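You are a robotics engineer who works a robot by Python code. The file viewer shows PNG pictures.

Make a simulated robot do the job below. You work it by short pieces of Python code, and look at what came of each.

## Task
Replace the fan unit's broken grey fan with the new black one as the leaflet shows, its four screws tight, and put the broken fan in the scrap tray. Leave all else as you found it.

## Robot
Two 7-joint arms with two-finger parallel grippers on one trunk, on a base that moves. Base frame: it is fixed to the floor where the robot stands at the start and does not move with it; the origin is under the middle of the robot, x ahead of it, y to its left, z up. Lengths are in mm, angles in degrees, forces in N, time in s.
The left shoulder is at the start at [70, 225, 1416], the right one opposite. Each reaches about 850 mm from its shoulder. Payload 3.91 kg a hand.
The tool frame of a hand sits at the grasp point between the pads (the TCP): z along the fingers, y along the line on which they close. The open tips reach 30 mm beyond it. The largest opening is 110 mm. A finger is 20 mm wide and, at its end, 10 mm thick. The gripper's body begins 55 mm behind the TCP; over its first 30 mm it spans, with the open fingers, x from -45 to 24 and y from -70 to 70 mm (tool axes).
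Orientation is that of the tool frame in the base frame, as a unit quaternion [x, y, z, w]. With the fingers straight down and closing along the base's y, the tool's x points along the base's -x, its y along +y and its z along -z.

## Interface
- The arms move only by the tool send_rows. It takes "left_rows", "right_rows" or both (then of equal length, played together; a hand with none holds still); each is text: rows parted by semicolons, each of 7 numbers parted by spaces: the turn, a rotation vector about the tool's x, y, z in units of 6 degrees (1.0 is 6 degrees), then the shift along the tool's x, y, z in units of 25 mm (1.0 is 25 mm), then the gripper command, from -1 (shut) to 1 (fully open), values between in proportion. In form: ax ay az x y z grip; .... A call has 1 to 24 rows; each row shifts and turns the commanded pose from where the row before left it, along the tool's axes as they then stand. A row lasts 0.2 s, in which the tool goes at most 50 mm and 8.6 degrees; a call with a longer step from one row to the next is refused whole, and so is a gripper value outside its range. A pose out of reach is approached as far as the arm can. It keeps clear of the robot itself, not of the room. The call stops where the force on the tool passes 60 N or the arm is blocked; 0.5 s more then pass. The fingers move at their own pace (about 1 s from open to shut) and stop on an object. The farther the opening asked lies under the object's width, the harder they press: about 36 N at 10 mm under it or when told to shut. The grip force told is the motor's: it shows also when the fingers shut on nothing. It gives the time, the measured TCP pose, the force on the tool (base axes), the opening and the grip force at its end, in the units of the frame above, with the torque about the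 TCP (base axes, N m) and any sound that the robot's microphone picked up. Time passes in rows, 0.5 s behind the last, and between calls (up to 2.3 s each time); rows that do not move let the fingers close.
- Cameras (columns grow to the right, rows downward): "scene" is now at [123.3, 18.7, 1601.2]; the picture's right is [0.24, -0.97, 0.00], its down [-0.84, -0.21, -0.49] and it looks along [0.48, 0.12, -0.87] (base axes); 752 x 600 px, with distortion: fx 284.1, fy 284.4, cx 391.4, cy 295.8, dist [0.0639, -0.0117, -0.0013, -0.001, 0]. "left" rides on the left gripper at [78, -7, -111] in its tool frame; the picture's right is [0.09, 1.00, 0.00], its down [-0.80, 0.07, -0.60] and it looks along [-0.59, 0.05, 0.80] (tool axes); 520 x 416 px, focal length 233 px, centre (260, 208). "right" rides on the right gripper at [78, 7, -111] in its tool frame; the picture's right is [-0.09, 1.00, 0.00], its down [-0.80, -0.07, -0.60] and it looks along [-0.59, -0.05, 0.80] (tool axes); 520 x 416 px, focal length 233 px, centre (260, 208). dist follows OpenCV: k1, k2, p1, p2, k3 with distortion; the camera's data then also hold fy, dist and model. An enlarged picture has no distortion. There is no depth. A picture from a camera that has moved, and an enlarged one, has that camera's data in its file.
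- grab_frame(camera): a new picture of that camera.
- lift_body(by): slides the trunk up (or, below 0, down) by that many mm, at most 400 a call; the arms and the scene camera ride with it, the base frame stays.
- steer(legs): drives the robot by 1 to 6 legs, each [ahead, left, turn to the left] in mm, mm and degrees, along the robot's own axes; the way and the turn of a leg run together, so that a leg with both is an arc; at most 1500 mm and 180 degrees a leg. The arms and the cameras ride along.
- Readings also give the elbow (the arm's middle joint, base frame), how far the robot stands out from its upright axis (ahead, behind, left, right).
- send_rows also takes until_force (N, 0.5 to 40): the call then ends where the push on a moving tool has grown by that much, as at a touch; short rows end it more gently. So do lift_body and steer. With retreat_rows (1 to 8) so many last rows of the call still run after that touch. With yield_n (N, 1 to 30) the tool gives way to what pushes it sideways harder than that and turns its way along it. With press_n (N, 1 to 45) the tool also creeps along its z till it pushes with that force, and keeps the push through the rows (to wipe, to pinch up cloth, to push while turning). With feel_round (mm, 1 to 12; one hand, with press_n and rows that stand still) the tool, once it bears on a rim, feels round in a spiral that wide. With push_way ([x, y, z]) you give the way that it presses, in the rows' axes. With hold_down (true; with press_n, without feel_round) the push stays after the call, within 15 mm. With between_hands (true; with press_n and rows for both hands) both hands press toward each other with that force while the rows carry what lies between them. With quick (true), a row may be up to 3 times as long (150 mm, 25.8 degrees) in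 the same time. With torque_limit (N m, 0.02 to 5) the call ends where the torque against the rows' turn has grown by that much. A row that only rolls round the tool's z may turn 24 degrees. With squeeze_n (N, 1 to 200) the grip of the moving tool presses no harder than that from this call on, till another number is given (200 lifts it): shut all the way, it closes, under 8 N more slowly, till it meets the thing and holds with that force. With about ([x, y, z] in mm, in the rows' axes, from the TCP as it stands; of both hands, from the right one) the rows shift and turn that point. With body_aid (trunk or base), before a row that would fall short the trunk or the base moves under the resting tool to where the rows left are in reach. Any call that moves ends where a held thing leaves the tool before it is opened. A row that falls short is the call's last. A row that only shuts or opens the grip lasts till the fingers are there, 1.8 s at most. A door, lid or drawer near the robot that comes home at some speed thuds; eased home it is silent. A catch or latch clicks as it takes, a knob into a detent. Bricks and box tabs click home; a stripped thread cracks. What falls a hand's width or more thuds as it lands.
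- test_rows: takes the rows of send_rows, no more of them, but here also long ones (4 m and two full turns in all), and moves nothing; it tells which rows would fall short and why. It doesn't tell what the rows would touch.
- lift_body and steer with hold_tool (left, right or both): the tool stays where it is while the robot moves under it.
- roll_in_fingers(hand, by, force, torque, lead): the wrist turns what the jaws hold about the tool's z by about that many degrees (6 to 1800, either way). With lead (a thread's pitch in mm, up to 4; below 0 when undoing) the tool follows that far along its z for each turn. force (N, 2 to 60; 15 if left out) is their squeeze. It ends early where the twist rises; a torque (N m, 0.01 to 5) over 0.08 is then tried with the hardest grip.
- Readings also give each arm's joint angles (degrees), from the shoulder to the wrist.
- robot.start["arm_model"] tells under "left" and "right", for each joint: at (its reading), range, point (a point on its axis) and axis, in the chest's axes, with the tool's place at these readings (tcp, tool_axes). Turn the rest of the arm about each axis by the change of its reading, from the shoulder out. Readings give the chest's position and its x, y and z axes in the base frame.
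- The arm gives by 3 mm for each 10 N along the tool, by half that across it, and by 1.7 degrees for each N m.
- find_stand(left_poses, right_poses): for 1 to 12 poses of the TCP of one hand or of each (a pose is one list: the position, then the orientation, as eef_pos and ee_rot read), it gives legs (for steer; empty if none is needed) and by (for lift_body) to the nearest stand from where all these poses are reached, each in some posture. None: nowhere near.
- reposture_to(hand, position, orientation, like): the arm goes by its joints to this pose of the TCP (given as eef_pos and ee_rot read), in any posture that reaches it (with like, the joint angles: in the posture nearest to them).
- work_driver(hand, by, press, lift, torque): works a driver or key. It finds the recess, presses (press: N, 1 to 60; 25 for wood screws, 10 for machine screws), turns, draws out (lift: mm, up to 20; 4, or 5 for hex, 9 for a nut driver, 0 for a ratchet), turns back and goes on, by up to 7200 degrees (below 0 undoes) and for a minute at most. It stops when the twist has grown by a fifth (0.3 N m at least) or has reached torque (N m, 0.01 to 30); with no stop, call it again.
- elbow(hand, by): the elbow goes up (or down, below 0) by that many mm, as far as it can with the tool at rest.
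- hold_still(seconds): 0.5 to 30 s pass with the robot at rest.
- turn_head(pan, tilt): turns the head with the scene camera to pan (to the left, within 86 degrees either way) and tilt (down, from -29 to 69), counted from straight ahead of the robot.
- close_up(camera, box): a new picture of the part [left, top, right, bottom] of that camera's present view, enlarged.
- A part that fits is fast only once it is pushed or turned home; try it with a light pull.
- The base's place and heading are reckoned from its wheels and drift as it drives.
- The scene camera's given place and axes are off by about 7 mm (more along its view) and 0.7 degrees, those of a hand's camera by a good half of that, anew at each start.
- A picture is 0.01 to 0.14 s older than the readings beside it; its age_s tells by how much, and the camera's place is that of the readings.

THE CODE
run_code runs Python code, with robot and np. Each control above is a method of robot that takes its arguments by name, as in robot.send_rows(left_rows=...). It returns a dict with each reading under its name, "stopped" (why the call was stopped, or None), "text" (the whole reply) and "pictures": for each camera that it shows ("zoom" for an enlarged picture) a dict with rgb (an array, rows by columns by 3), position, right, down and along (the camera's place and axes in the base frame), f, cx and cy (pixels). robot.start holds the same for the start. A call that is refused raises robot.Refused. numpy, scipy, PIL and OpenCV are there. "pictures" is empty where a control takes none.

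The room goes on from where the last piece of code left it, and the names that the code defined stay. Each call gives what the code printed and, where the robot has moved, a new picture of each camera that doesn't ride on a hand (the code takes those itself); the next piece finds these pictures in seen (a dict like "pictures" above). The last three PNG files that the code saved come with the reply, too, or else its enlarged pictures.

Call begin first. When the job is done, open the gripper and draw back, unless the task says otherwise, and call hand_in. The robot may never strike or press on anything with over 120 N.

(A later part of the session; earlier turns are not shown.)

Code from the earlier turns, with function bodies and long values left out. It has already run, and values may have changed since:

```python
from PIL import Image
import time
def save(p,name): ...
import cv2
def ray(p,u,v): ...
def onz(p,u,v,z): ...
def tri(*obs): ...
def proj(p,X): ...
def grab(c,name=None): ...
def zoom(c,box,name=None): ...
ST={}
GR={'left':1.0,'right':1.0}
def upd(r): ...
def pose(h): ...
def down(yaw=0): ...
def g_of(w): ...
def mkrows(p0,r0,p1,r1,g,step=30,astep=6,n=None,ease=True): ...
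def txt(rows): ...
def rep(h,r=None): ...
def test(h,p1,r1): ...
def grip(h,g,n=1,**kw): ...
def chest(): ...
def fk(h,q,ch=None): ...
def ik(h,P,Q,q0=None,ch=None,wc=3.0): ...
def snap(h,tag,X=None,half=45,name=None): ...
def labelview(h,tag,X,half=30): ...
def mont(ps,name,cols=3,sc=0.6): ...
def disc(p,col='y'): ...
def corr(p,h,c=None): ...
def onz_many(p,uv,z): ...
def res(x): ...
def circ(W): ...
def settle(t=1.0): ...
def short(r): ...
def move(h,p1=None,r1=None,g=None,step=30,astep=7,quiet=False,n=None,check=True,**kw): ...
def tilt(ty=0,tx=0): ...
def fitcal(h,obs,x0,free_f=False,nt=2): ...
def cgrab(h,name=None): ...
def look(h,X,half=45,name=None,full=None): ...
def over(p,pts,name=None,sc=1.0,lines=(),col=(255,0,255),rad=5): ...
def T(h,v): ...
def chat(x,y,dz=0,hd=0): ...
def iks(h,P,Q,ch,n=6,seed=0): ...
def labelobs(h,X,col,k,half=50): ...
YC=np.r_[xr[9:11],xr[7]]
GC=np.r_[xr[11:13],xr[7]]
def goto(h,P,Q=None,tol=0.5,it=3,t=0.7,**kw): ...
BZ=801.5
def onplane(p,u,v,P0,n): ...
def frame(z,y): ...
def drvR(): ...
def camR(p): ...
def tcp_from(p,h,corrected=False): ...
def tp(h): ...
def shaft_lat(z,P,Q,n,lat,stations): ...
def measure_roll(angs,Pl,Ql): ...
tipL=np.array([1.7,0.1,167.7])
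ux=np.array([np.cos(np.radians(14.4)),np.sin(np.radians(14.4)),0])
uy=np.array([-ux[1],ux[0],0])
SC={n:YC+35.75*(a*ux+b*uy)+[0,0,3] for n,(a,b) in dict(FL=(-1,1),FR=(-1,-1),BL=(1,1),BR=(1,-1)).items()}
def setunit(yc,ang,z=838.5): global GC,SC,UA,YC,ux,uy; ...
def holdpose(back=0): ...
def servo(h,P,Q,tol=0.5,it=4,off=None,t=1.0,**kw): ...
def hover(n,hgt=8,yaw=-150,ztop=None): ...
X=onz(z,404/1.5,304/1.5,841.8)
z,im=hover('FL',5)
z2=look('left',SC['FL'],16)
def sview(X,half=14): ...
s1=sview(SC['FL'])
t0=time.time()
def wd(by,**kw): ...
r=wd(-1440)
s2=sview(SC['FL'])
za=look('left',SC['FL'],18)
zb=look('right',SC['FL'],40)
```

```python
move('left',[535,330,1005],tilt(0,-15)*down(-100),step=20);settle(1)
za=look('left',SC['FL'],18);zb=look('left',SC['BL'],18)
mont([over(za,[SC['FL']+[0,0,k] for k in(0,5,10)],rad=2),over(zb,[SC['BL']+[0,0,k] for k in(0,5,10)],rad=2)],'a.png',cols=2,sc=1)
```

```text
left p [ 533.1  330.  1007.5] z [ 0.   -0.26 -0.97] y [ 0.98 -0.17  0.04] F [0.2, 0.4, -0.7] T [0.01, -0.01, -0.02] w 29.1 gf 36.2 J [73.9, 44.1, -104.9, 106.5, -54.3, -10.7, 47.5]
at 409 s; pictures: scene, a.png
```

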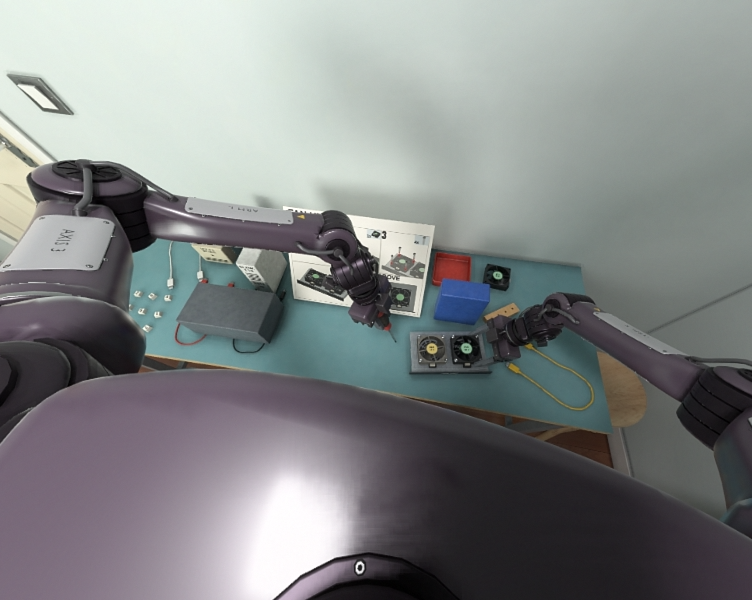

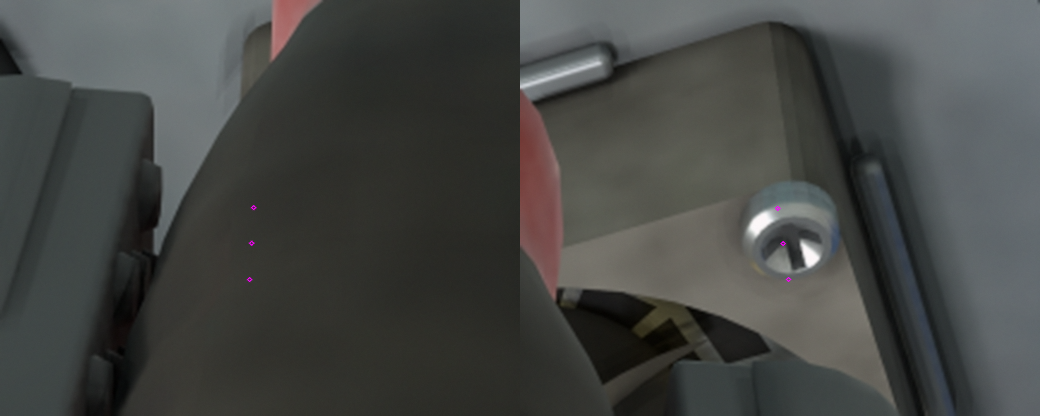

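```python
move('left',[445,320,1010],tilt(0,-15)*down(-100),step=20);settle(1)
za=look('left',SC['FL'],18);zb=look('left',SC['BL'],18)
mont([over(za,[SC['FL']+[0,0,k] for k in(0,5,10)],rad=2),over(zb,[SC['BL']+[0,0,k] for k in(0,5,10)],rad=2)],'a.png',cols=2,sc=1)
```

```text
left p [ 445.3  317.9 1009.2] z [ 0.   -0.26 -0.97] y [ 0.98 -0.17  0.04] F [-0.3, -0.8, -0.5] T [0.01, -0.03, -0.02] w 29.1 gf 36.0 J [69.4, 47.7, -106.2, 121.2, -53.7, -22.3, 54.3]
at 411 s; pictures: scene, a.png
```

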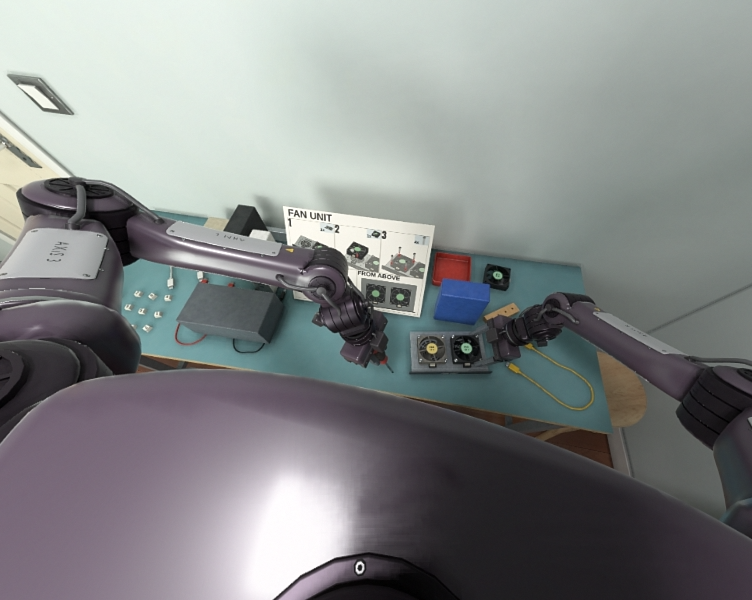

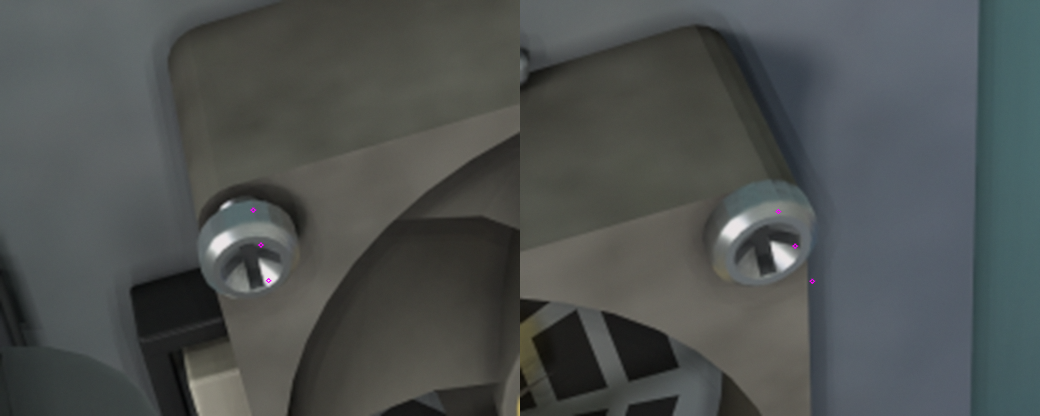

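```python
p=cgrab('left')
for X,c in((YC,'y'),(GC,'g')):
    z=look('left',X,25,full=p)
    try:
        cc=disc(z,c)
        for zz in (838.5,843.5):
            c2,rr=circ(onz_many(z,cc,zz));print(c,zz,c2,c2-X[:2],rr)
    except Exception as e: print(e)
print(tp('left')[0],pose('left')[0],fk('left',ST['left_joint angles'])[0])
pr=cgrab('right');z=look('right',GC,35,full=pr);print('right',circ(onz_many(z,disc(z,'g'),838.5)),GC,tp('right')[0],pose('right')[0])
over(p,list(SC.values())+[YC,GC],'a.png',sc=2);
```

```text
y 838.5 [543.22 182.19] [-0.04 -3.64] 15.331945780508317
y 843.5 [541.47 186.83] [-1.79  0.99] 15.024570670405787
g 838.5 [568.65  83.81] [ 1.03 -5.04] 15.473400813987707
g 843.5 [566.39  90.41] [-1.24  1.56] 15.163189810952083
[ 445.57  317.99 1007.97] [ 445.5  318.1 1009.1] [ 441.68  317.36 1011.12]
right (array([567.78,  85.09]), np.float64(15.068437901865)) [567.62  88.85 838.5 ] [577.46  47.11 853.05] [577.4  47.7 854.1]
at 411 s; pictures: a.png
```

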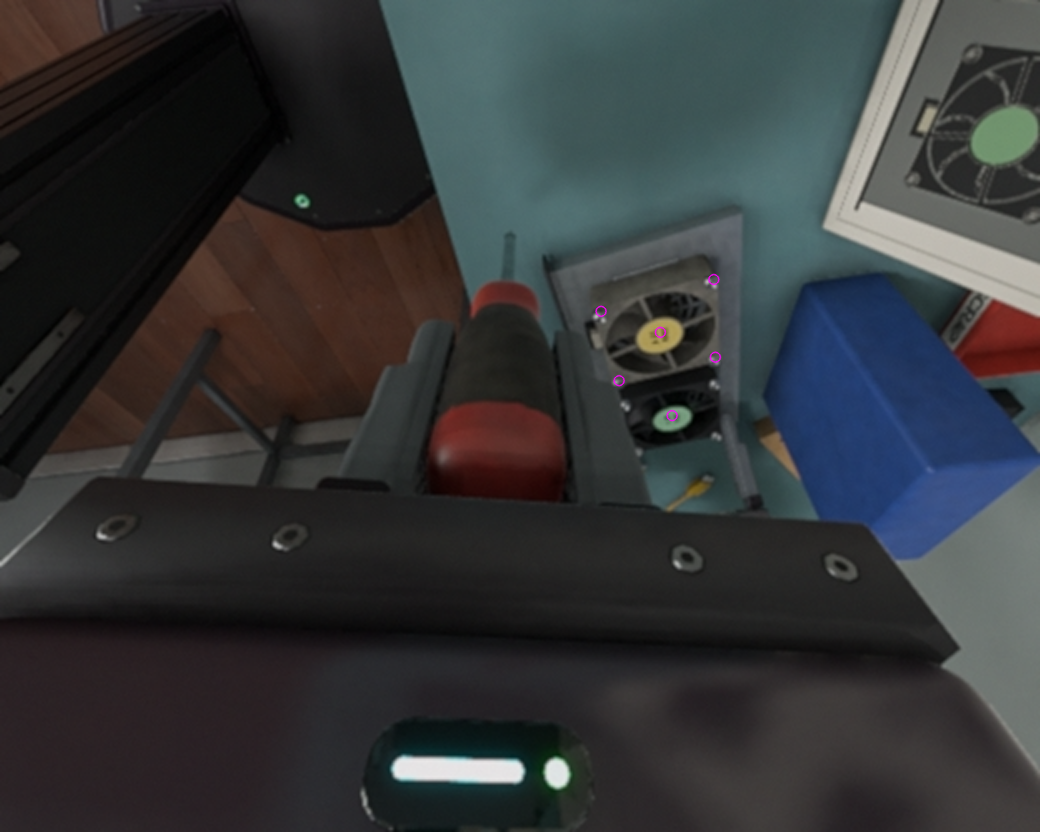

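```python
def shift(h,d,step=10,g=None,**kw):
    """relative move of the commanded pose, base axes"""
    if g is not None: GR[h]=g
    p0,r0=pose(h);rows=mkrows(p0,r0,p0+np.array(d,float),r0,GR[h],step)
    for j in range(0,len(rows),24):
        r=upd(robot.send_rows(**{h+'_rows':txt(rows[j:j+24])},**kw))
        if short(r): print('SHORT',short(r));break
        if r['stopped']: print('STOP',r['stopped'][:90]);break
    return r
settle(1);rep('right')
shift('right',[0,0,-3],step=1);settle(1);rep('right')
shift('left',[0,0,35])
def hover(n,hgt=12,yaw=-150,dz=0):
    X=SC[n]+[0,0,dz];Qd=down(yaw)
    P,Q=pose('left');tip=P+Q.apply(tipL)
    if tip[2]<866: shift('left',[0,0,868-tip[2]]);settle(0.5)
    move('left',np.r_[X[:2],868]-Qd.apply(tipL),Qd,quiet=True,step=20,astep=8);settle(1)
    move('left',X+[0,0,hgt]-Qd.apply(tipL),Qd,quiet=True,step=6,until_force=3);settle(1)
    return aimview(X)
def aimview(X):
    z=look('left',X,16);P,Q=tcp_from(z,'left',True);tip=P+Q.apply(tipL);z['tip']=tip;z['X']=X
    im=over(z,[X],rad=3);z2=dict(z);z2['rgb']=im
    im=over(z2,[tip],col=(0,255,0),rad=2,lines=[(tip,P+Q.apply(tipL*0.8))]);Image.fromarray(im).save('aim.png')
    print('tip',tip,'lean',np.degrees(np.arccos(-Q.apply([0,0,1])[2])).round(2),'F right',ST['right_wrist_force'],'J',ST['left_joint angles'])
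    return z
AIM=hover('BL')
```

```text
right p [577.4  47.7 854.1] z [-0.12  0.48 -0.87] y [-0.97 -0.24  0.  ] F [2.2, -5.7, -7.6] T [-0.16, 0.28, 0.18] w 80.2 gf 27.8 J [48.4, 34.6, -88.1, 57.5, -50.8, 13.8, 2.2] 
right p [577.2  46.9 851.6] z [-0.12  0.48 -0.87] y [-0.97 -0.24  0.  ] F [-0.5, -5.1, -1.3] T [0.04, -0.39, -0.09] w 80.2 gf 28.5 J [48.4, 34.3, -88.2, 56.8, -50.9, 14.2, 2.0] 
tip [572.63 226.49 851.1 ] lean 0.1 F right [2.0, -3.5, -1.4] J [82.3, 10.6, -109.5, 86.0, -68.4, -6.3, 15.9]
at 420 s; pictures: scene, aim.png
```

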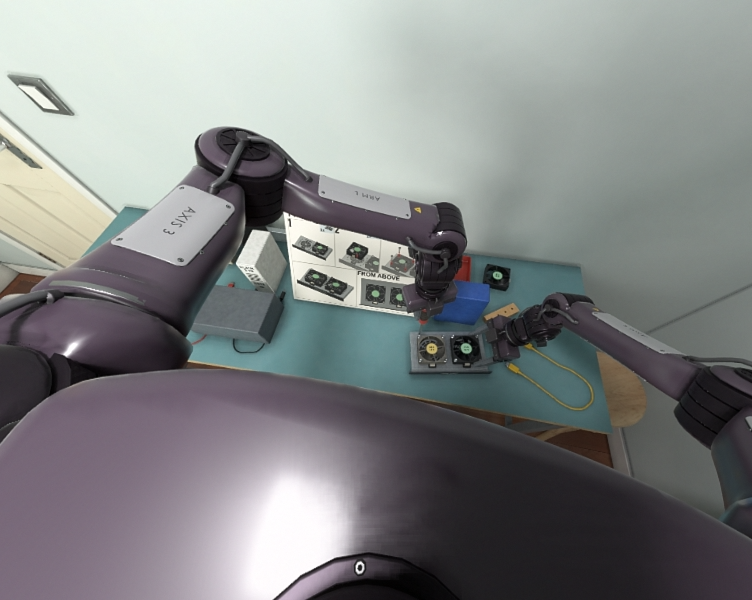

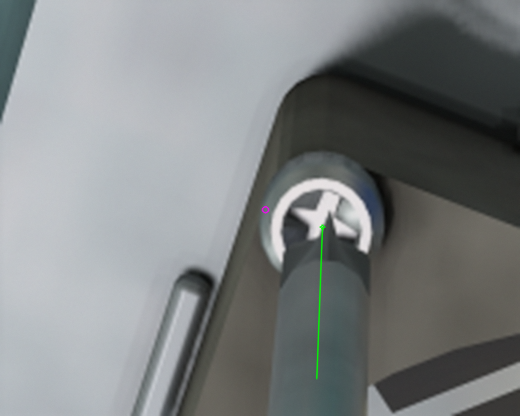

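```python
shift('right',[0,-1,-2.5],step=1);settle(0.5);rep('right')
def aim(n,u,v,hgt=5,keep=False):
    global AIM
    X=onz(AIM,u,v,AIM['X'][2]);d=X+[0,0,hgt]-AIM['tip'];print('screw',X,'delta',d)
    if not keep: SC[n][:2]=X[:2]
    shift('left',[d[0],d[1],0],step=3);shift('left',[0,0,d[2]],step=3);settle(1)
    return X
X=aim('BL',321,228);AIM=aimview(X)
r=wd(-1800)
```

```text
right p [577.2  47.3 851.4] z [-0.13  0.49 -0.86] y [-0.97 -0.24  0.  ] F [-2.0, -3.1, 5.9] T [-0.08, 0.27, 0.15] w 80.2 gf 28.6 J [48.4, 33.8, -88.3, 56.0, -51.0, 14.8, 1.7] 
screw [570.45 225.22 841.8 ] delta [-2.18 -1.27 -4.3 ]
tip [571.01 226.2  847.84] lean 0.15 F right [-1.2, -4.5, 4.5] J [81.8, 10.4, -109.7, 85.5, -68.1, -6.5, 15.6]
t 486.7 tip [568.66 227.59 846.79] lean 0.4 F [-0.4, -0.3, -0.5] w 29.1 J [62.8, 13.3, -83.4, 81.5, -85.1, -26.5, 128.0] | ['turned: -868.0'] None []
at 487 s; pictures: scene, aim.png
```

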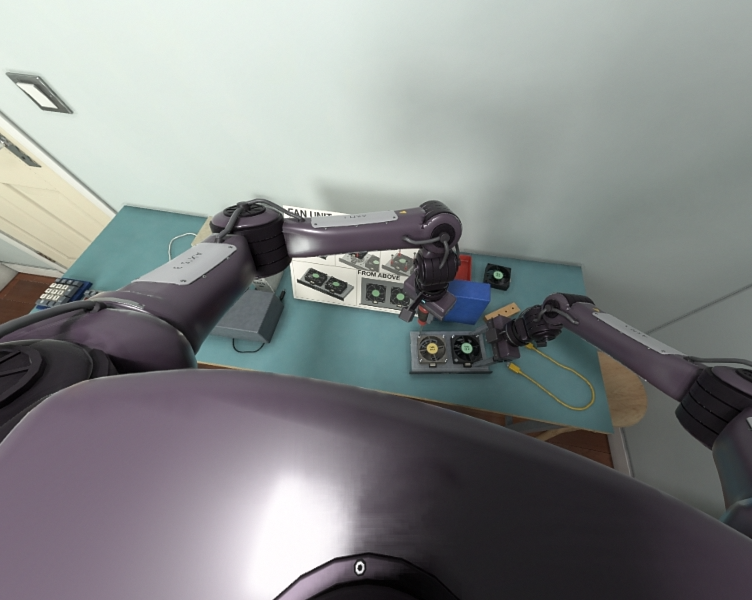

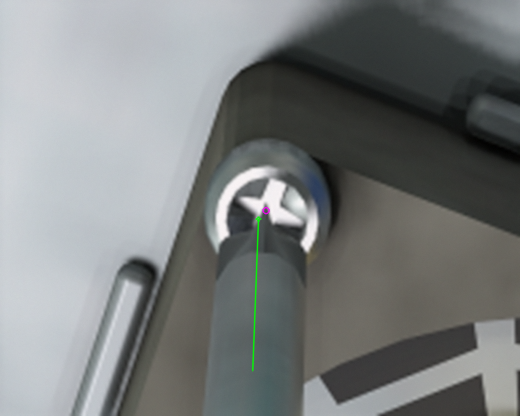

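```python
r=wd(-1800)
setunit((SC['BL']-35.75*(ux+uy))[:2],UA)
AIM=hover('BR')
```

```text
t 536.9 tip [568.07 227.73 848.  ] lean 0.1 F [0.3, 0.9, -1.1] w 29.1 J [66.0, 13.2, -85.8, 82.8, -85.0, -23.3, 113.8] | ['turned: -1090.0'] None []
tip [590.73 155.77 853.83] lean 0.1 F right [1.4, 0.0, 0.5] J [87.1, -5.6, -116.5, 72.0, -63.9, 4.9, 19.7]
at 545 s; pictures: scene, aim.png
```

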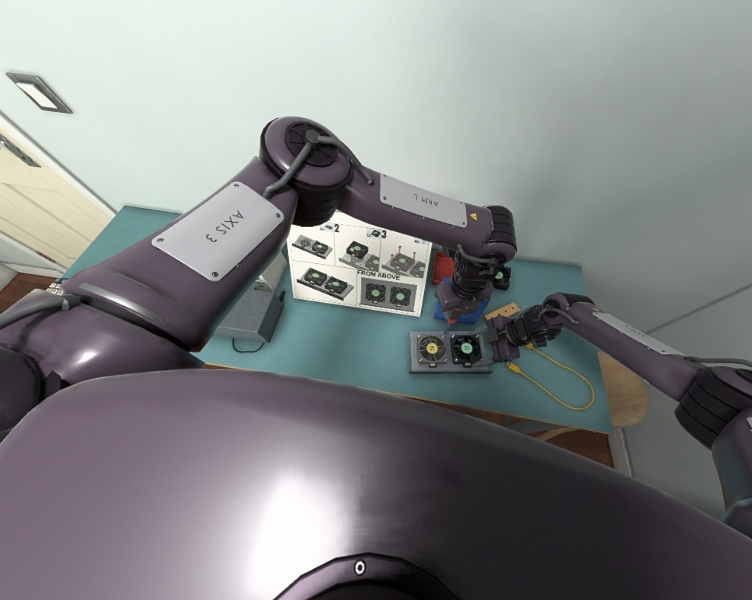

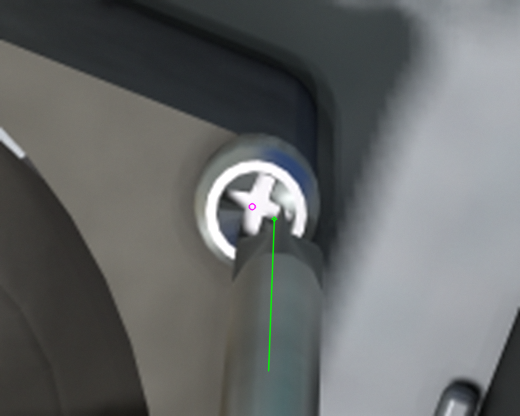

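```python
X=aim('BR',256,209);AIM=aimview(X);a1=np.array(Image.open('aim.png'))
r=wd(-1800)
if abs(r['turned'])>600: r=wd(-1800)
setunit((SC['BR']-35.75*(ux-uy))[:2],UA)
AIM=hover('FR')
mont([a1,np.array(Image.open('aim.png'))],'aim.png',cols=2,sc=1)
```

```text
screw [587.89 155.56 841.8 ] delta [-2.84 -0.21 -7.03]
tip [585.65 156.44 847.76] lean 0.08 F right [0.6, 0.1, 1.2] J [86.3, -5.8, -116.8, 71.9, -63.5, 4.1, 20.0]
t 605.8 tip [585.42 158.02 846.89] lean 0.6 F [-0.3, 0.0, -1.1] w 29.1 J [63.2, -1.0, -81.2, 64.3, -85.1, -28.5, 120.5] | ['turned: -878.0'] None []
t 653.8 tip [584.15 158.52 848.09] lean 0.3 F [0.3, -0.3, -0.9] w 29.1 J [65.7, -0.6, -84.3, 66.0, -84.3, -25.0, 106.7] | ['turned: -1090.0'] None []
tip [520.34 137.68 856.32] lean 0.09 F right [-2.0, 0.7, -0.3] J [87.5, -7.1, -116.0, 83.4, -64.2, 0.2, 31.8]
at 661 s; pictures: scene, aim.png
```

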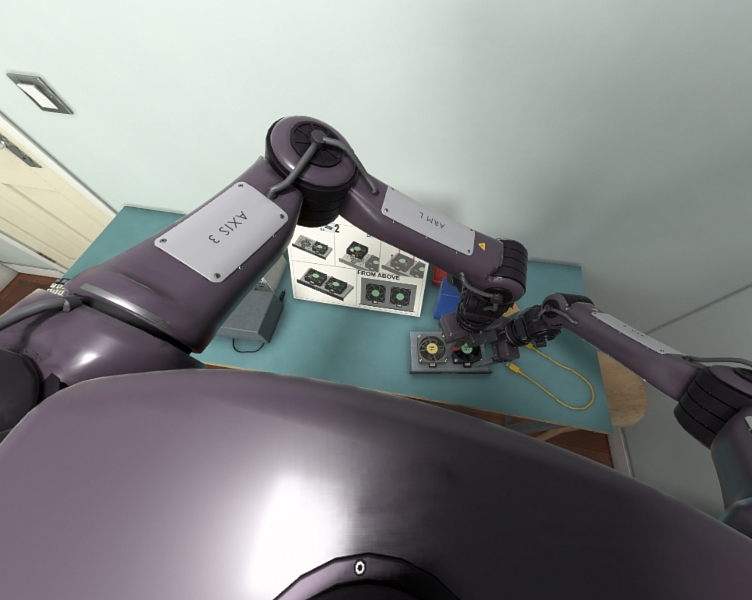

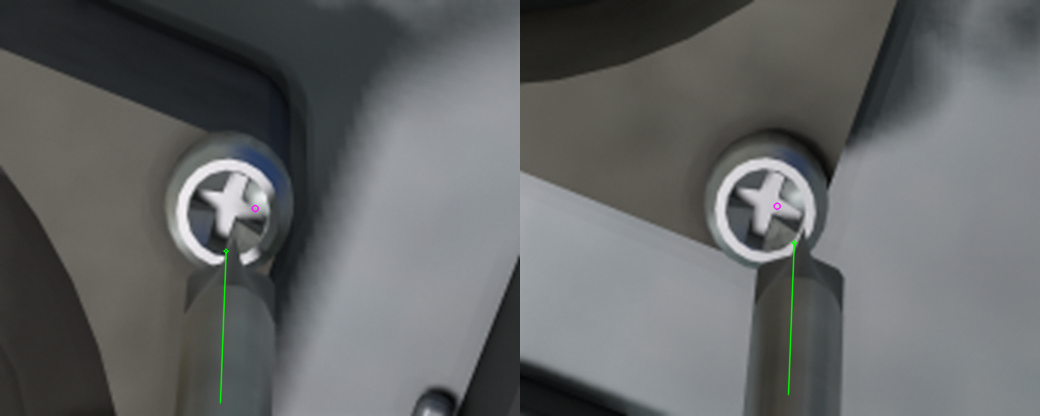

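```python
X=aim('FR',246,210);AIM=aimview(X)
r=wd(-1800)
if abs(r['turned'])>600: r=wd(-1800)
shift('left',[0,0,35],step=8)
move('left',[470,400,1060],tilt(0,-10)*down(-100))
shift('right',[0,0,-1],step=1)
grip('right',g_of(100));settle(0.5)
Pr,Qr_=pose('right');shift('right',-60*Qr_.apply([0,0,1]),step=8)
shift('right',[0,0,20]);settle(1)
p=cgrab('right');za=look('right',YC,55,full=p,name='a.png')
```

```text
screw [517.86 138.68 841.8 ] delta [-2.48  1.   -9.52]
tip [518.28 138.94 844.68] lean 0.03 F right [0.6, 0.2, -0.2] J [86.4, -7.2, -116.8, 83.0, -63.4, -0.7, 31.6]
t 721.0 tip [515.47 140.83 846.39] lean 0.8 F [-0.2, 0.3, -0.4] w 29.1 J [63.5, -1.0, -88.8, 77.6, -85.1, -27.2, 142.1] | ['turned: -121.0'] None []
left p [ 472.4  402.7 1060.7] z [-0.   -0.18 -0.98] y [ 0.98 -0.17  0.03] F [-0.4, -0.2, -0.6] T [0.0, 0.02, -0.01] w 29.1 gf 36.1 J [89.8, 59.2, -116.0, 126.6, -59.2, -11.0, 52.7] 
right p [576.7  51.  848.3] z [-0.13  0.48 -0.87] y [-0.97 -0.24  0.01] F [0.2, 0.2, 0.0] T [0.0, -0.01, 0.01] w 100.0 gf 0.0 J [48.6, 34.0, -88.9, 56.4, -50.5, 14.9, 2.3]
at 731 s; pictures: scene, aim.png, a.png
```

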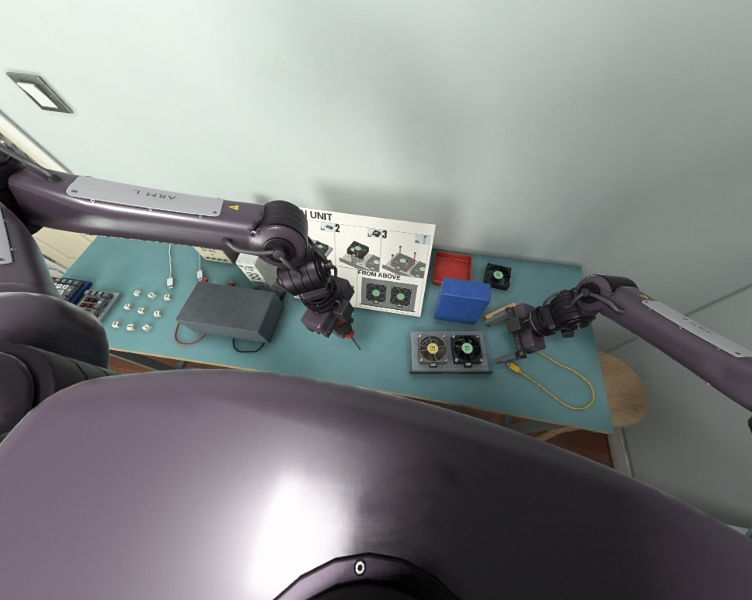

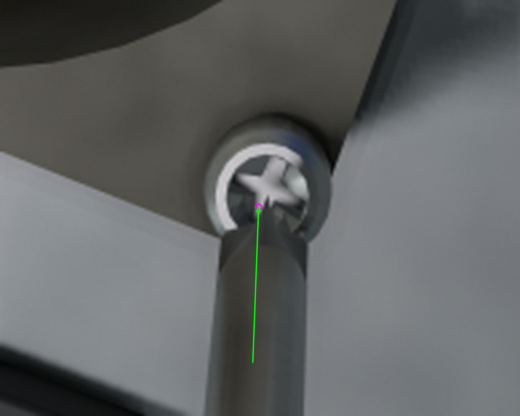

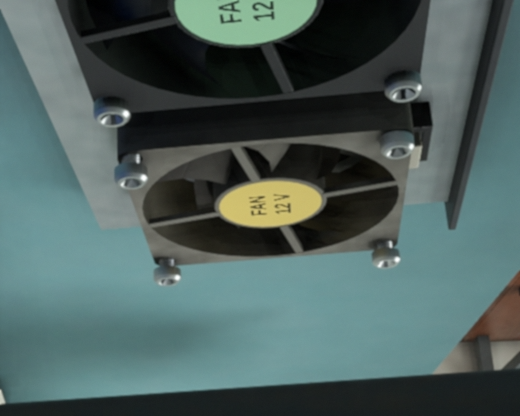

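```python
print({k:v for k,v in r.items() if k not in('pictures','text') and not k.startswith(('left_','right_'))})
def hold_unit():
    Ph,Qf=holdpose(60)
    goto('right',Ph,Qf,it=1,t=1.2,g=g_of(98))
    z=look('right',GC,35);c2,rr=circ(onz_many(z,disc(z,'g'),838.5));print('GC seen',c2-GC[:2],rr)
    off=np.r_[c2-GC[:2],0];off=ux*(off@ux)
    Pf,Qf=holdpose(0);P,Q=tcp_from(z,'right',True)
    shift('right',Ph+off-P,step=3)
    r=shift('right',Pf-Ph,step=6,until_force=4)
    if r['stopped']: return
    grip('right',-1,squeeze_n=30);shift('right',[0,0,-1.5],step=1);settle(1);rep('right')
hold_unit()
AIM=hover('FR',hgt=20,yaw=-170)
```

```text
{'stopped': None, 'time_s': 721.0, 'trunk travel left (down, up)': [-930.0, 10.0], 'robot x, y, heading': [133.2, 227.5, -0.6], 'stands out': [523.0, 265.0, 279.0, 443.0], 'chest position': [138.1, 225.6, 1434.0], 'chest axes': [[0.9999, -0.0092, -0.0043], [0.0092, 1.0, 0.0016], [0.0043, -0.0016, 1.0]], 'head pan, tilt': [14.0, 60.3], 'turned': -121.0}
right p [585.6  16.4 904.1] z [-0.12  0.49 -0.86] y [-0.97 -0.25  0.  ] F [0.3, -0.4, -0.3] T [0.01, -0.01, -0.01] w 98.4 gf 0.0 J [52.3, 42.8, -86.0, 66.0, -56.2, 14.8, 3.0] 
GC seen [-2.01 -0.13] 15.1329505832901
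right p [578.9  42.1 852.4] z [-0.12  0.49 -0.86] y [-0.97 -0.25  0.  ] F [-1.2, 0.4, -1.0] T [-0.05, 0.08, -0.1] w 80.2 gf 28.7 J [48.4, 35.0, -87.7, 56.7, -51.6, 14.9, 1.0] 
right p [578.9  42.1 852.4] z [-0.13  0.49 -0.86] y [-0.97 -0.25  0.  ] F [-0.4, 0.6, 4.2] T [-0.02, 0.26, 0.0] w 80.2 gf 28.8 J [48.4, 34.8, -87.7, 56.3, -51.6, 15.2, 0.8] 
tip [519.47 138.7  860.48] lean 0.3 F right [-1.5, 0.4, 6.6] J [89.3, -7.4, -116.9, 84.6, -63.5, 1.5, 12.8]
at 746 s; pictures: scene, aim.png
```

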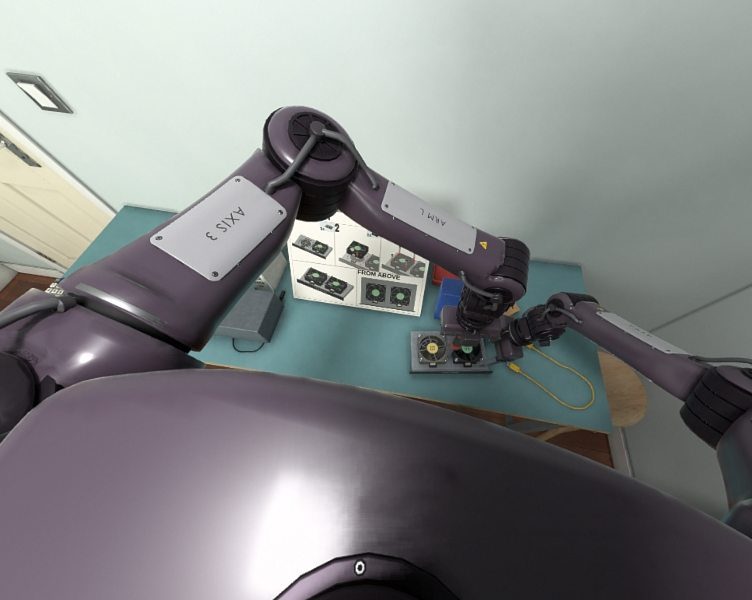

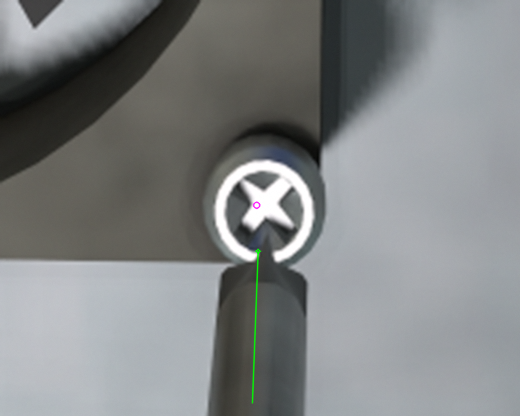

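```python
tipL=np.array([1.7,0.5,167.7]);AIM=aimview(AIM['X'])
X=aim('FR',264,210,hgt=6);AIM=aimview(X)
r=wd(-1800)
```

```text
tip [519.54 138.3  860.48] lean 0.3 F right [-1.5, 0.4, 6.6] J [89.3, -7.4, -116.9, 84.6, -63.5, 1.5, 12.8]
screw [517.63 138.09 841.8 ] delta [ -1.91  -0.21 -12.68]
tip [518.92 136.9  848.78] lean 0.26 F right [-1.2, 2.3, 4.9] J [88.0, -8.0, -117.8, 83.2, -62.6, 0.9, 12.2]
t 801.7 tip [517.03 140.76 846.09] lean 0.7 F [0.5, -0.4, 0.6] w 29.1 J [63.8, -0.7, -88.7, 78.0, -85.0, -26.7, 131.6] | ['turned: -383.0'] None []
at 802 s; pictures: scene, aim.png
```

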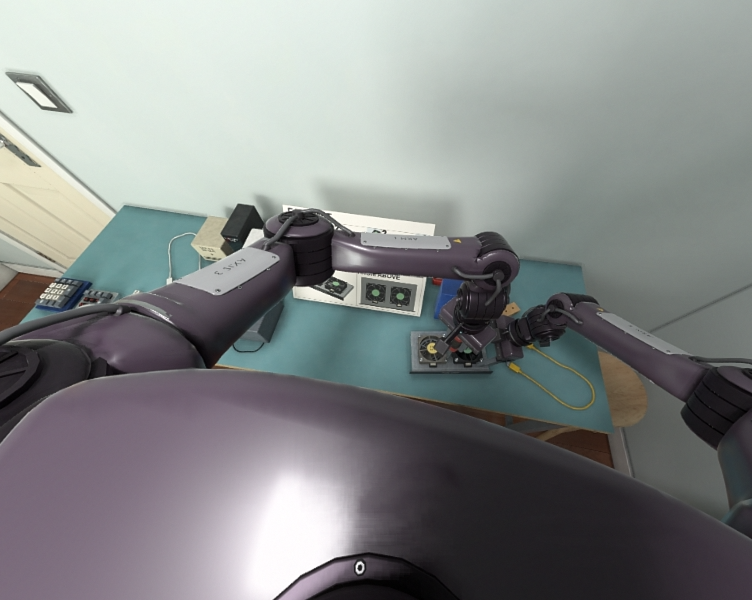

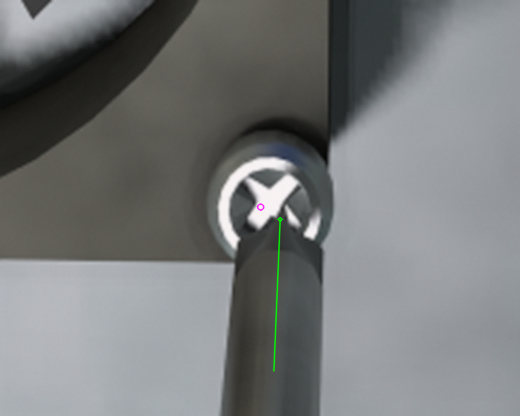

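```python
shift('left',[0,0,22],step=8);settle(0.5)
P,Q=pose('left');move('left',P,down(-140),quiet=True,astep=8)
AIM=hover('FR',hgt=15,yaw=-225,dz=1)
```

```text
tip [518.7  136.97 855.97] lean 0.31 F right [-1.5, 2.0, 0.7] J [95.1, -10.1, -124.2, 86.6, -54.9, 6.6, -37.3]
at 812 s; pictures: scene, aim.png
```

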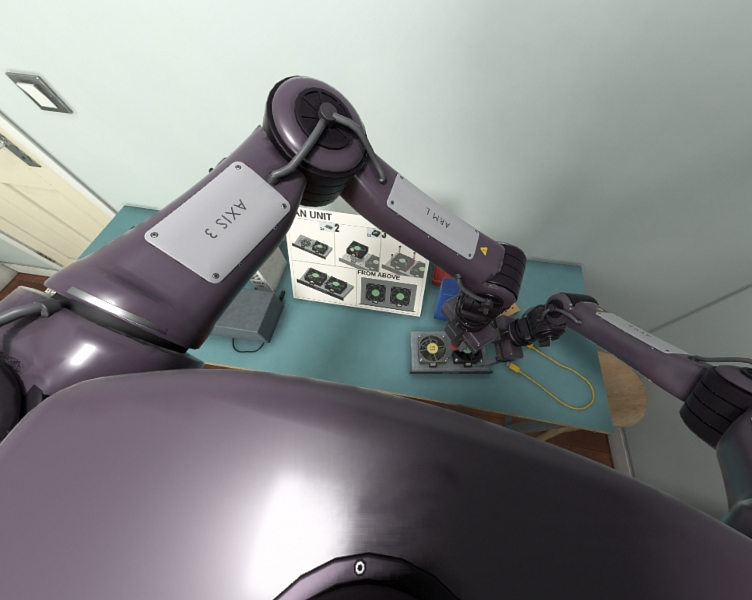

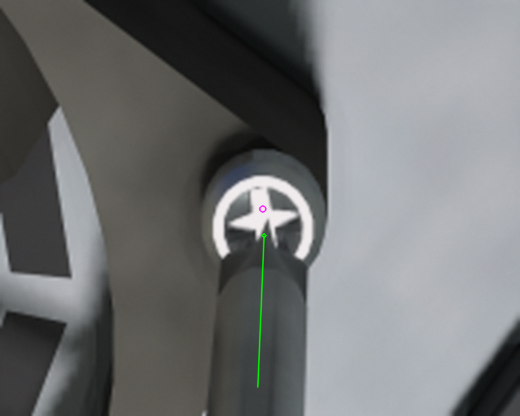

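```python
X=aim('FR',262,224,hgt=6);AIM=aimview(X)
r=wd(-1400)
```

```text
screw [516.87 138.82 842.8 ] delta [-1.83  1.85 -7.17]
tip [518.48 138.83 850.51] lean 0.3 F right [-1.5, 2.5, 0.3] J [94.4, -10.1, -124.7, 86.4, -54.4, 6.1, -37.6]
t 865.9 tip [517.   140.14 847.19] lean 0.8 F [-0.2, -0.9, -1.4] w 29.1 J [64.5, -0.6, -89.1, 78.6, -85.0, -26.0, 128.0] | ['turned: -1008.0'] None []
at 866 s; pictures: scene, aim.png
```

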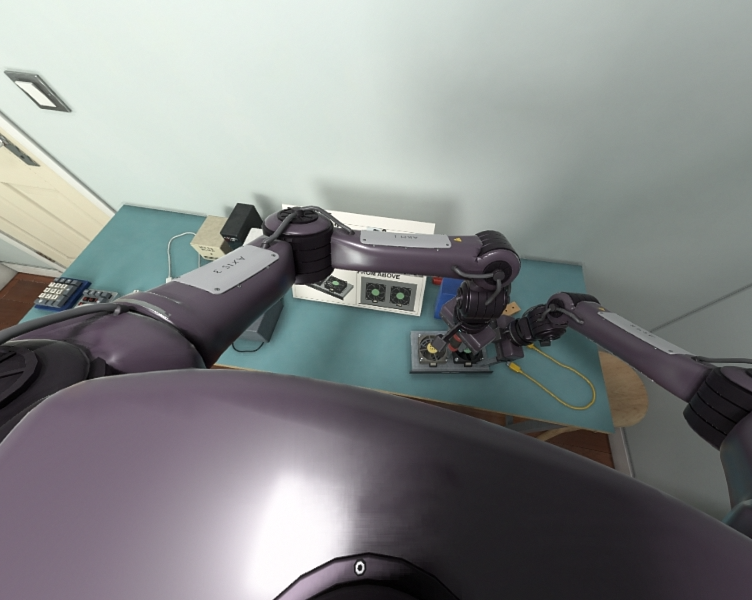

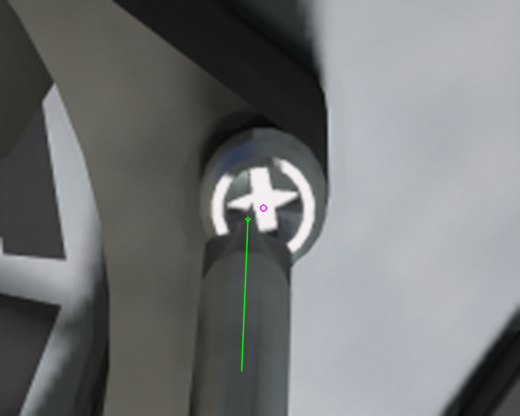

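```python
def park_left():
    P,Q=pose('left')
    if (P+Q.apply(tipL))[2]<875: shift('left',[0,0,880-(P+Q.apply(tipL))[2]],step=8);settle(0.5)
    move('left',[470,430,1070],tilt(0,-10)*down(-100))
def release_unit():
    grip('right',g_of(100),squeeze_n=200);settle(0.5)
    Pr,Qr_=pose('right');shift('right',-60*Qr_.apply([0,0,1]),step=8);shift('right',[0,0,20]);settle(1)
park_left();release_unit()
za=look('right',YC,55,name='a.png')
move('right',[640,-50,930],tilt(0,10)*down(60))
move('right',[700,-40,900],down(14));settle(1.2)
p=cgrab('right','b.png');BK1=look('right',[715,-5,826],80,full=p,name='c.png')
```

```text
left p [ 466.7  430.7 1070.2] z [ 0.   -0.17 -0.99] y [ 0.98 -0.17  0.03] F [-0.6, 0.3, -0.5] T [0.0, 0.01, 0.0] w 29.1 gf 36.7 J [95.3, 65.7, -119.0, 129.5, -60.7, -8.9, 49.6] 
right p [578.2  43.7 851.9] z [-0.12  0.48 -0.87] y [-0.97 -0.25 -0.  ] F [-0.4, 0.5, 0.1] T [-0.02, -0.01, 0.0] w 100.0 gf 0.1 J [49.3, 35.8, -89.1, 58.5, -50.7, 15.0, 2.5] 
right p [639.6 -48.8 931.7] z [ 0.    0.18 -0.98] y [-0.86  0.49  0.09] F [0.3, 1.2, 0.3] T [0.01, 0.01, -0.04] w 100.0 gf 0.1 J [54.9, 43.3, -79.1, 66.1, -63.2, -7.1, 45.9] 
right p [701.  -38.7 897.8] z [-0. -0. -1.] y [-0.24  0.97 -0.  ] F [-0.6, 0.2, 0.1] T [0.0, -0.01, 0.01] w 100.0 gf 0.3 J [56.6, 21.7, -73.7, 33.2, -64.7, -18.4, 78.3]
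at 882 s; pictures: scene, a.png, b.png, c.png
```

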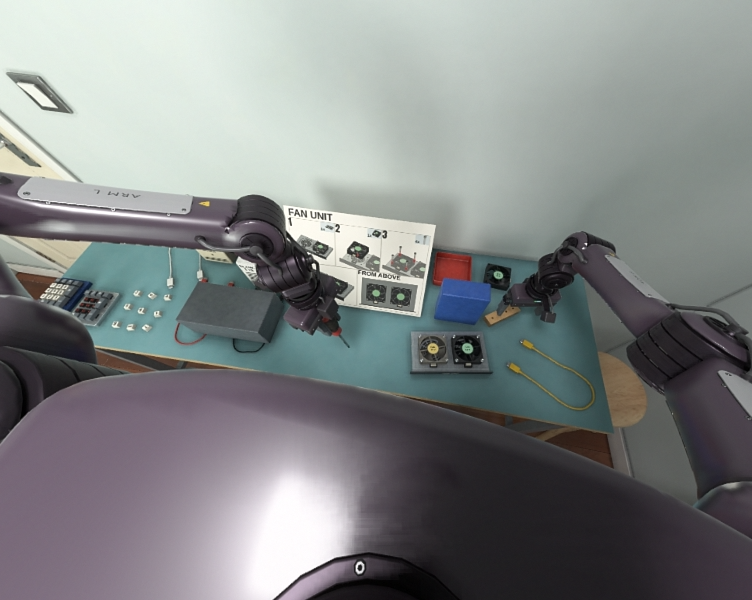

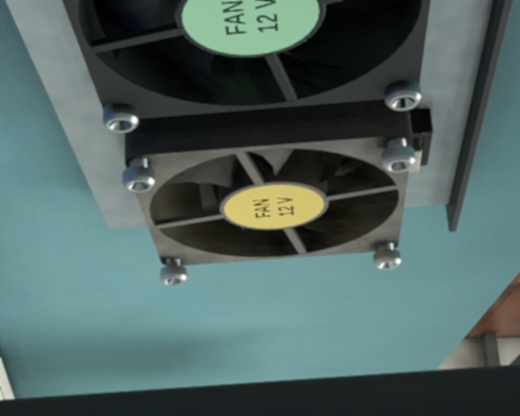

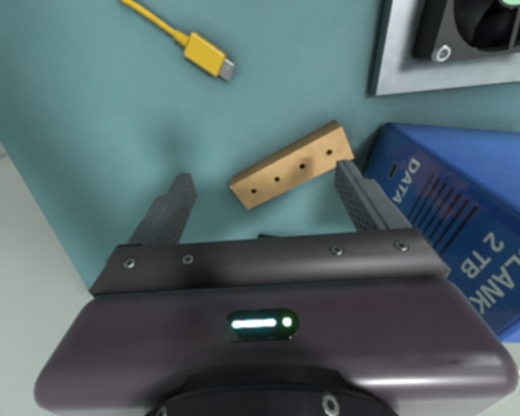

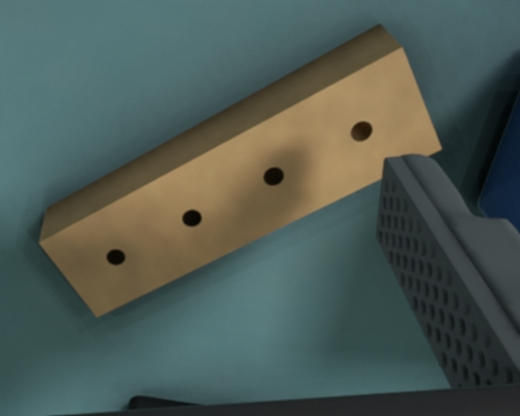

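```python
BKf=p
def holes(z,n=4):
    im=z['rgb'].astype(np.float32);w=(im[...,0]-im[...,2]>28)&(im[...,0]>95)&(im[...,0]>im[...,1]+8)
    w=cv2.morphologyEx(w.astype(np.uint8),cv2.MORPH_OPEN,np.ones((2,2),np.uint8))
    cs,hi=cv2.findContours(w,cv2.RETR_CCOMP,cv2.CHAIN_APPROX_NONE);out=[]
    for c,h_ in zip(cs,hi[0]):
        if h_[3]>=0 and len(c)>25:
            e=cv2.fitEllipse(c)
            if min(e[1])/max(e[1])>0.5: out.append((e[0][0]+0.5,e[0][1]+0.5,max(e[1])))
    return out
print(holes(BK1))
move('right',[700,-50,900],down(60),quiet=True)
move('right',[715,-30,895],down(100),g=g_of(80));settle(1.2)
BK2f=cgrab('right','a.png');BK2=look('right',[715,-5,826],80,full=BK2f,name='b.png');print(holes(BK2))
```

```text
[(117.08939361572266, 258.3179931640625, 21.69000816345215), (193.0656280517578, 219.51739501953125, 20.7686710357666), (275.08001708984375, 177.5547637939453, 23.64042854309082), (362.7475891113281, 132.36770629882812, 22.572599411010742)]
right p [714.7 -30.5 894. ] z [-0.  0. -1.] y [-0.98 -0.17  0.  ] F [0.1, 0.6, -0.6] T [-0.04, -0.02, 0.03] w 80.1 gf 0.0 J [64.4, 14.7, -102.2, 26.1, -59.3, 4.8, 5.0] 
[(334.3161315917969, 266.9082946777344, 18.55959129333496), (287.1866455078125, 206.05422973632812, 19.76779556274414), (234.23135375976562, 137.65635681152344, 21.193769454956055), (174.5869903564453, 60.41436767578125, 23.549747467041016)]
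at 887 s; pictures: scene, a.png, b.png
```

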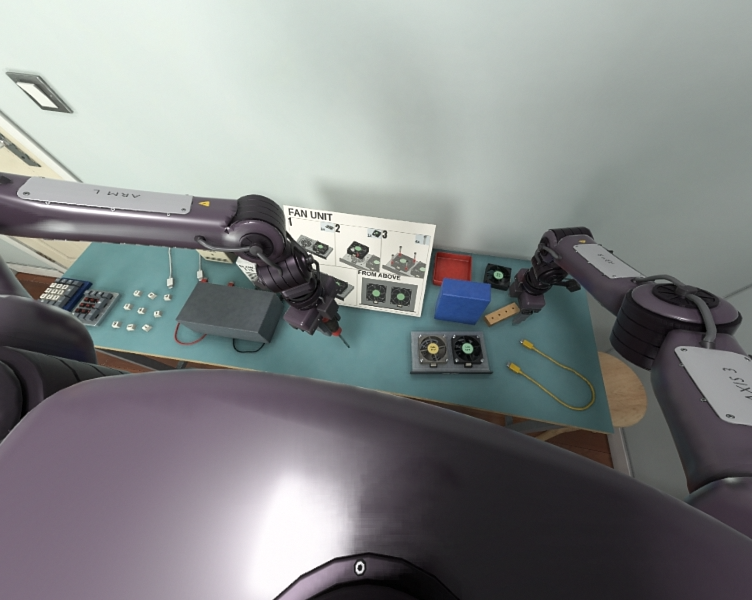

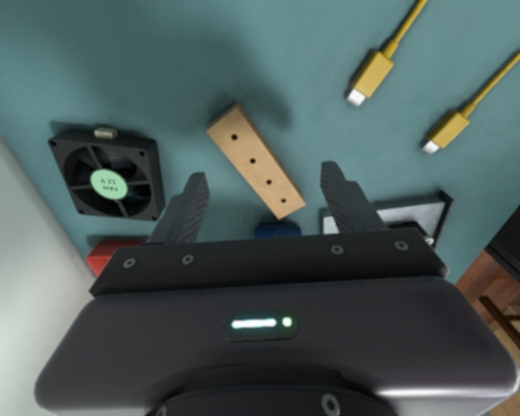

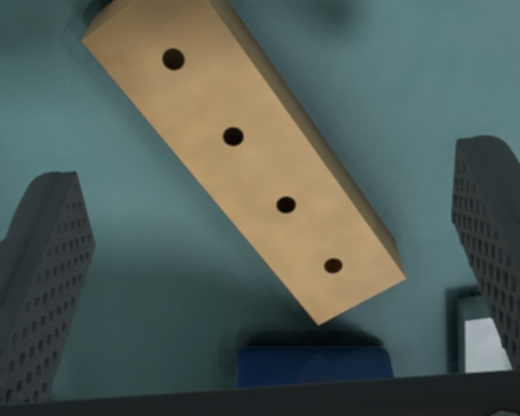

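```python
_holes=holes
def holes(z): return [(u-1,v-1,d_) for u,v,d_ in _holes(z)]
h1=holes(BK1)[::-1];h2=holes(BK2)
HB=[]
for a,b in zip(h1,h2):
    X,e=tri((BK1,*a[:2]),(BK2,*b[:2]));HB.append(X);print(X,e,'dia',(b[2]-1)/BK2['f']*((X-BK2['position'])@BK2['along']))
print(np.linalg.norm(np.diff(HB,axis=0),axis=1))
print('block corner',tri((BK1,402,47),(BK2,405,279)),'bottom',onz(BK1,380,24,BZ))
print('blue',onz(BK2,238,349,BZ),onz(BK2,390,348,BZ))
Zs=zoom('scene',[420,240,530,328],'a.png')
print('new fan',onz(BK2f,108,184,826.5))
```

```text
[690.59  17.74 819.78] [0.83 0.83] dia 5.413543297516667
[707.4   -2.44 819.79] [0.8 0.8] dia 5.47062680217976
[724.2  -22.72 819.88] [0.72 0.72] dia 5.543506070912164
[740.95 -42.87 819.78] [0.67 0.67] dia 5.814579016145028
[26.26 26.34 26.2 ]
block corner (array([667.37,  20.85, 819.41]), array([0.63, 0.63])) bottom [666.89  20.2  801.5 ]
blue [716.23  68.06 801.5 ] [660.97  63.2  801.5 ]
new fan [853.89   6.86 826.5 ]
at 887 s; pictures: a.png
```

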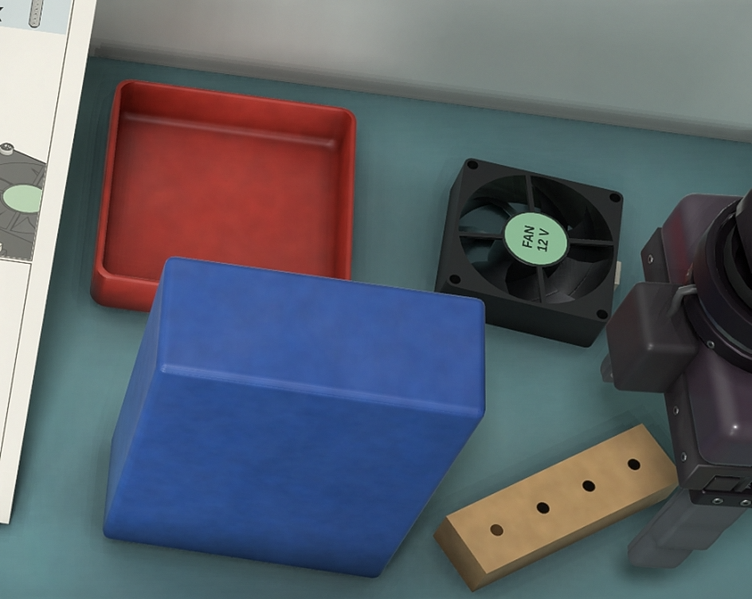

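```python
HB=[np.r_[X[:2],820.5] for X in HB]
b0=onz(Zs,378,577,BZ);print(b0,[(z_,onz(Zs,483,415,z_)) for z_ in(950,965,980)],onz(Zs,104,535,BZ))
move('right',[640,-50,930],down(90),quiet=True)
move('right',[530,30,930],down(90),g=g_of(9),quiet=True);settle(1.5)
def TT(z,h,v):
    P,Q=tcp_from(z,h,True);return P+Q.apply(v)
z=look('right',T('right',[0,0,25]),25);w=ST['right_gripper_width'];print(w)
im=over(z,[TT(z,'right',[x,y,zz]) for x in(10,-10) for y in(-w/2,w/2) for zz in(30,)],'a.png',sc=1.5,rad=2,lines=[(TT(z,'right',[10,y,30]),TT(z,'right',[10,y,0])) for y in(-w/2,w/2)])
```

```text
[667.04  76.51 801.5 ] [(950, array([672.02,  73.45, 950.  ])), (965, array([662.77,  77.3 , 965.  ])), (980, array([653.51,  81.14, 980.  ]))] [658.76 202.05 801.5 ]
8.0
at 892 s; pictures: scene, a.png
```

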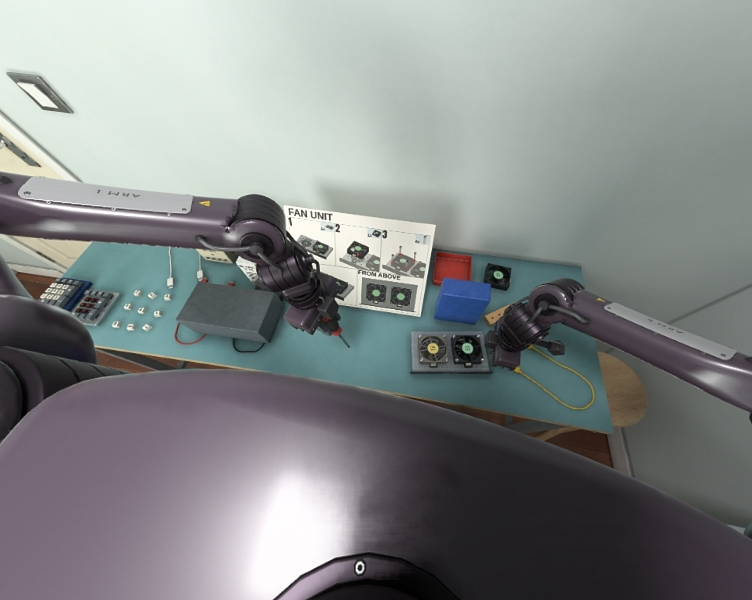

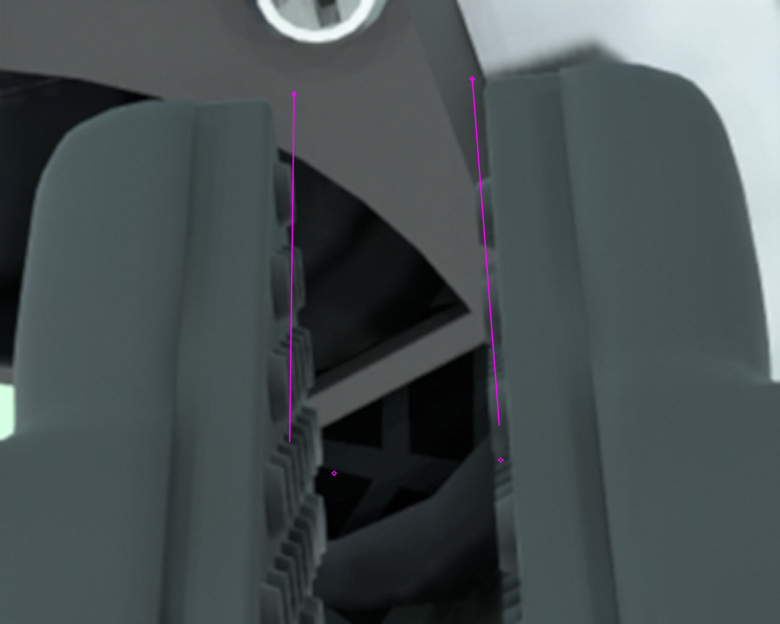

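```python
FT=np.array([0,0,30.])
def rhover(X,hgt,Q,w=None,zsafe=885,half=22,off=FT):
    """bring tool point off (default: fingertips' middle) hgt above X"""
    if w is not None: GR['right']=g_of(w)
    P0,Q0=pose('right');t=P0+Q0.apply(off);zs=max(zsafe,X[2]+hgt)
    if np.linalg.norm(t[:2]-X[:2])>8:
        if t[2]<zs-2: shift('right',[0,0,zs-t[2]]);settle(0.5)
        move('right',np.r_[X[:2],zs]-Q.apply(off),Q,quiet=True,step=25,astep=8);settle(1)
    move('right',np.array(X)+[0,0,hgt]-Q.apply(off),Q,quiet=True,step=8,until_force=3);settle(1.2)
    return rview(X,half,off)
def rview(X,half=22,off=FT):
    global RA
    z=look('right',X,half);P,Q=tcp_from(z,'right',True);t=P+Q.apply(off);z['tip']=t;z['X']=np.array(X,float);z['PQ']=(P,Q)
    im=over(z,[X],rad=3);z2=dict(z);z2['rgb']=im
    im=over(z2,[t,np.r_[t[:2],X[2]]],col=(0,255,0),rad=2,lines=[(t,np.r_[t[:2],X[2]])]);Image.fromarray(im).save('aim.png')
    print('pt',t,'z',Q.apply([0,0,1]).round(3),'F',ST['right_wrist_force'],'w',ST['right_gripper_width'],'J',ST['right_joint angles'])
    RA=z;return z
def raim(u,v):
    X=onz(RA,u,v,RA['X'][2]);d=X-RA['tip'];print('seen',X,'delta',d)
    shift('right',[d[0],d[1],0],step=3);settle(1);return X
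setunit((SC['FR']-35.75*(-ux-uy))[:2],UA)
rhover(SC['FL']+[0,0,3.3],12,down(104),w=24);
```

```text
pt [502.23 208.93 857.96] z [-0.  0. -1.] F [0.8, -0.3, -0.2] w 24.0 J [52.0, 15.1, -95.5, 78.4, -65.3, -32.3, 43.5]
at 898 s; pictures: scene, aim.png
```

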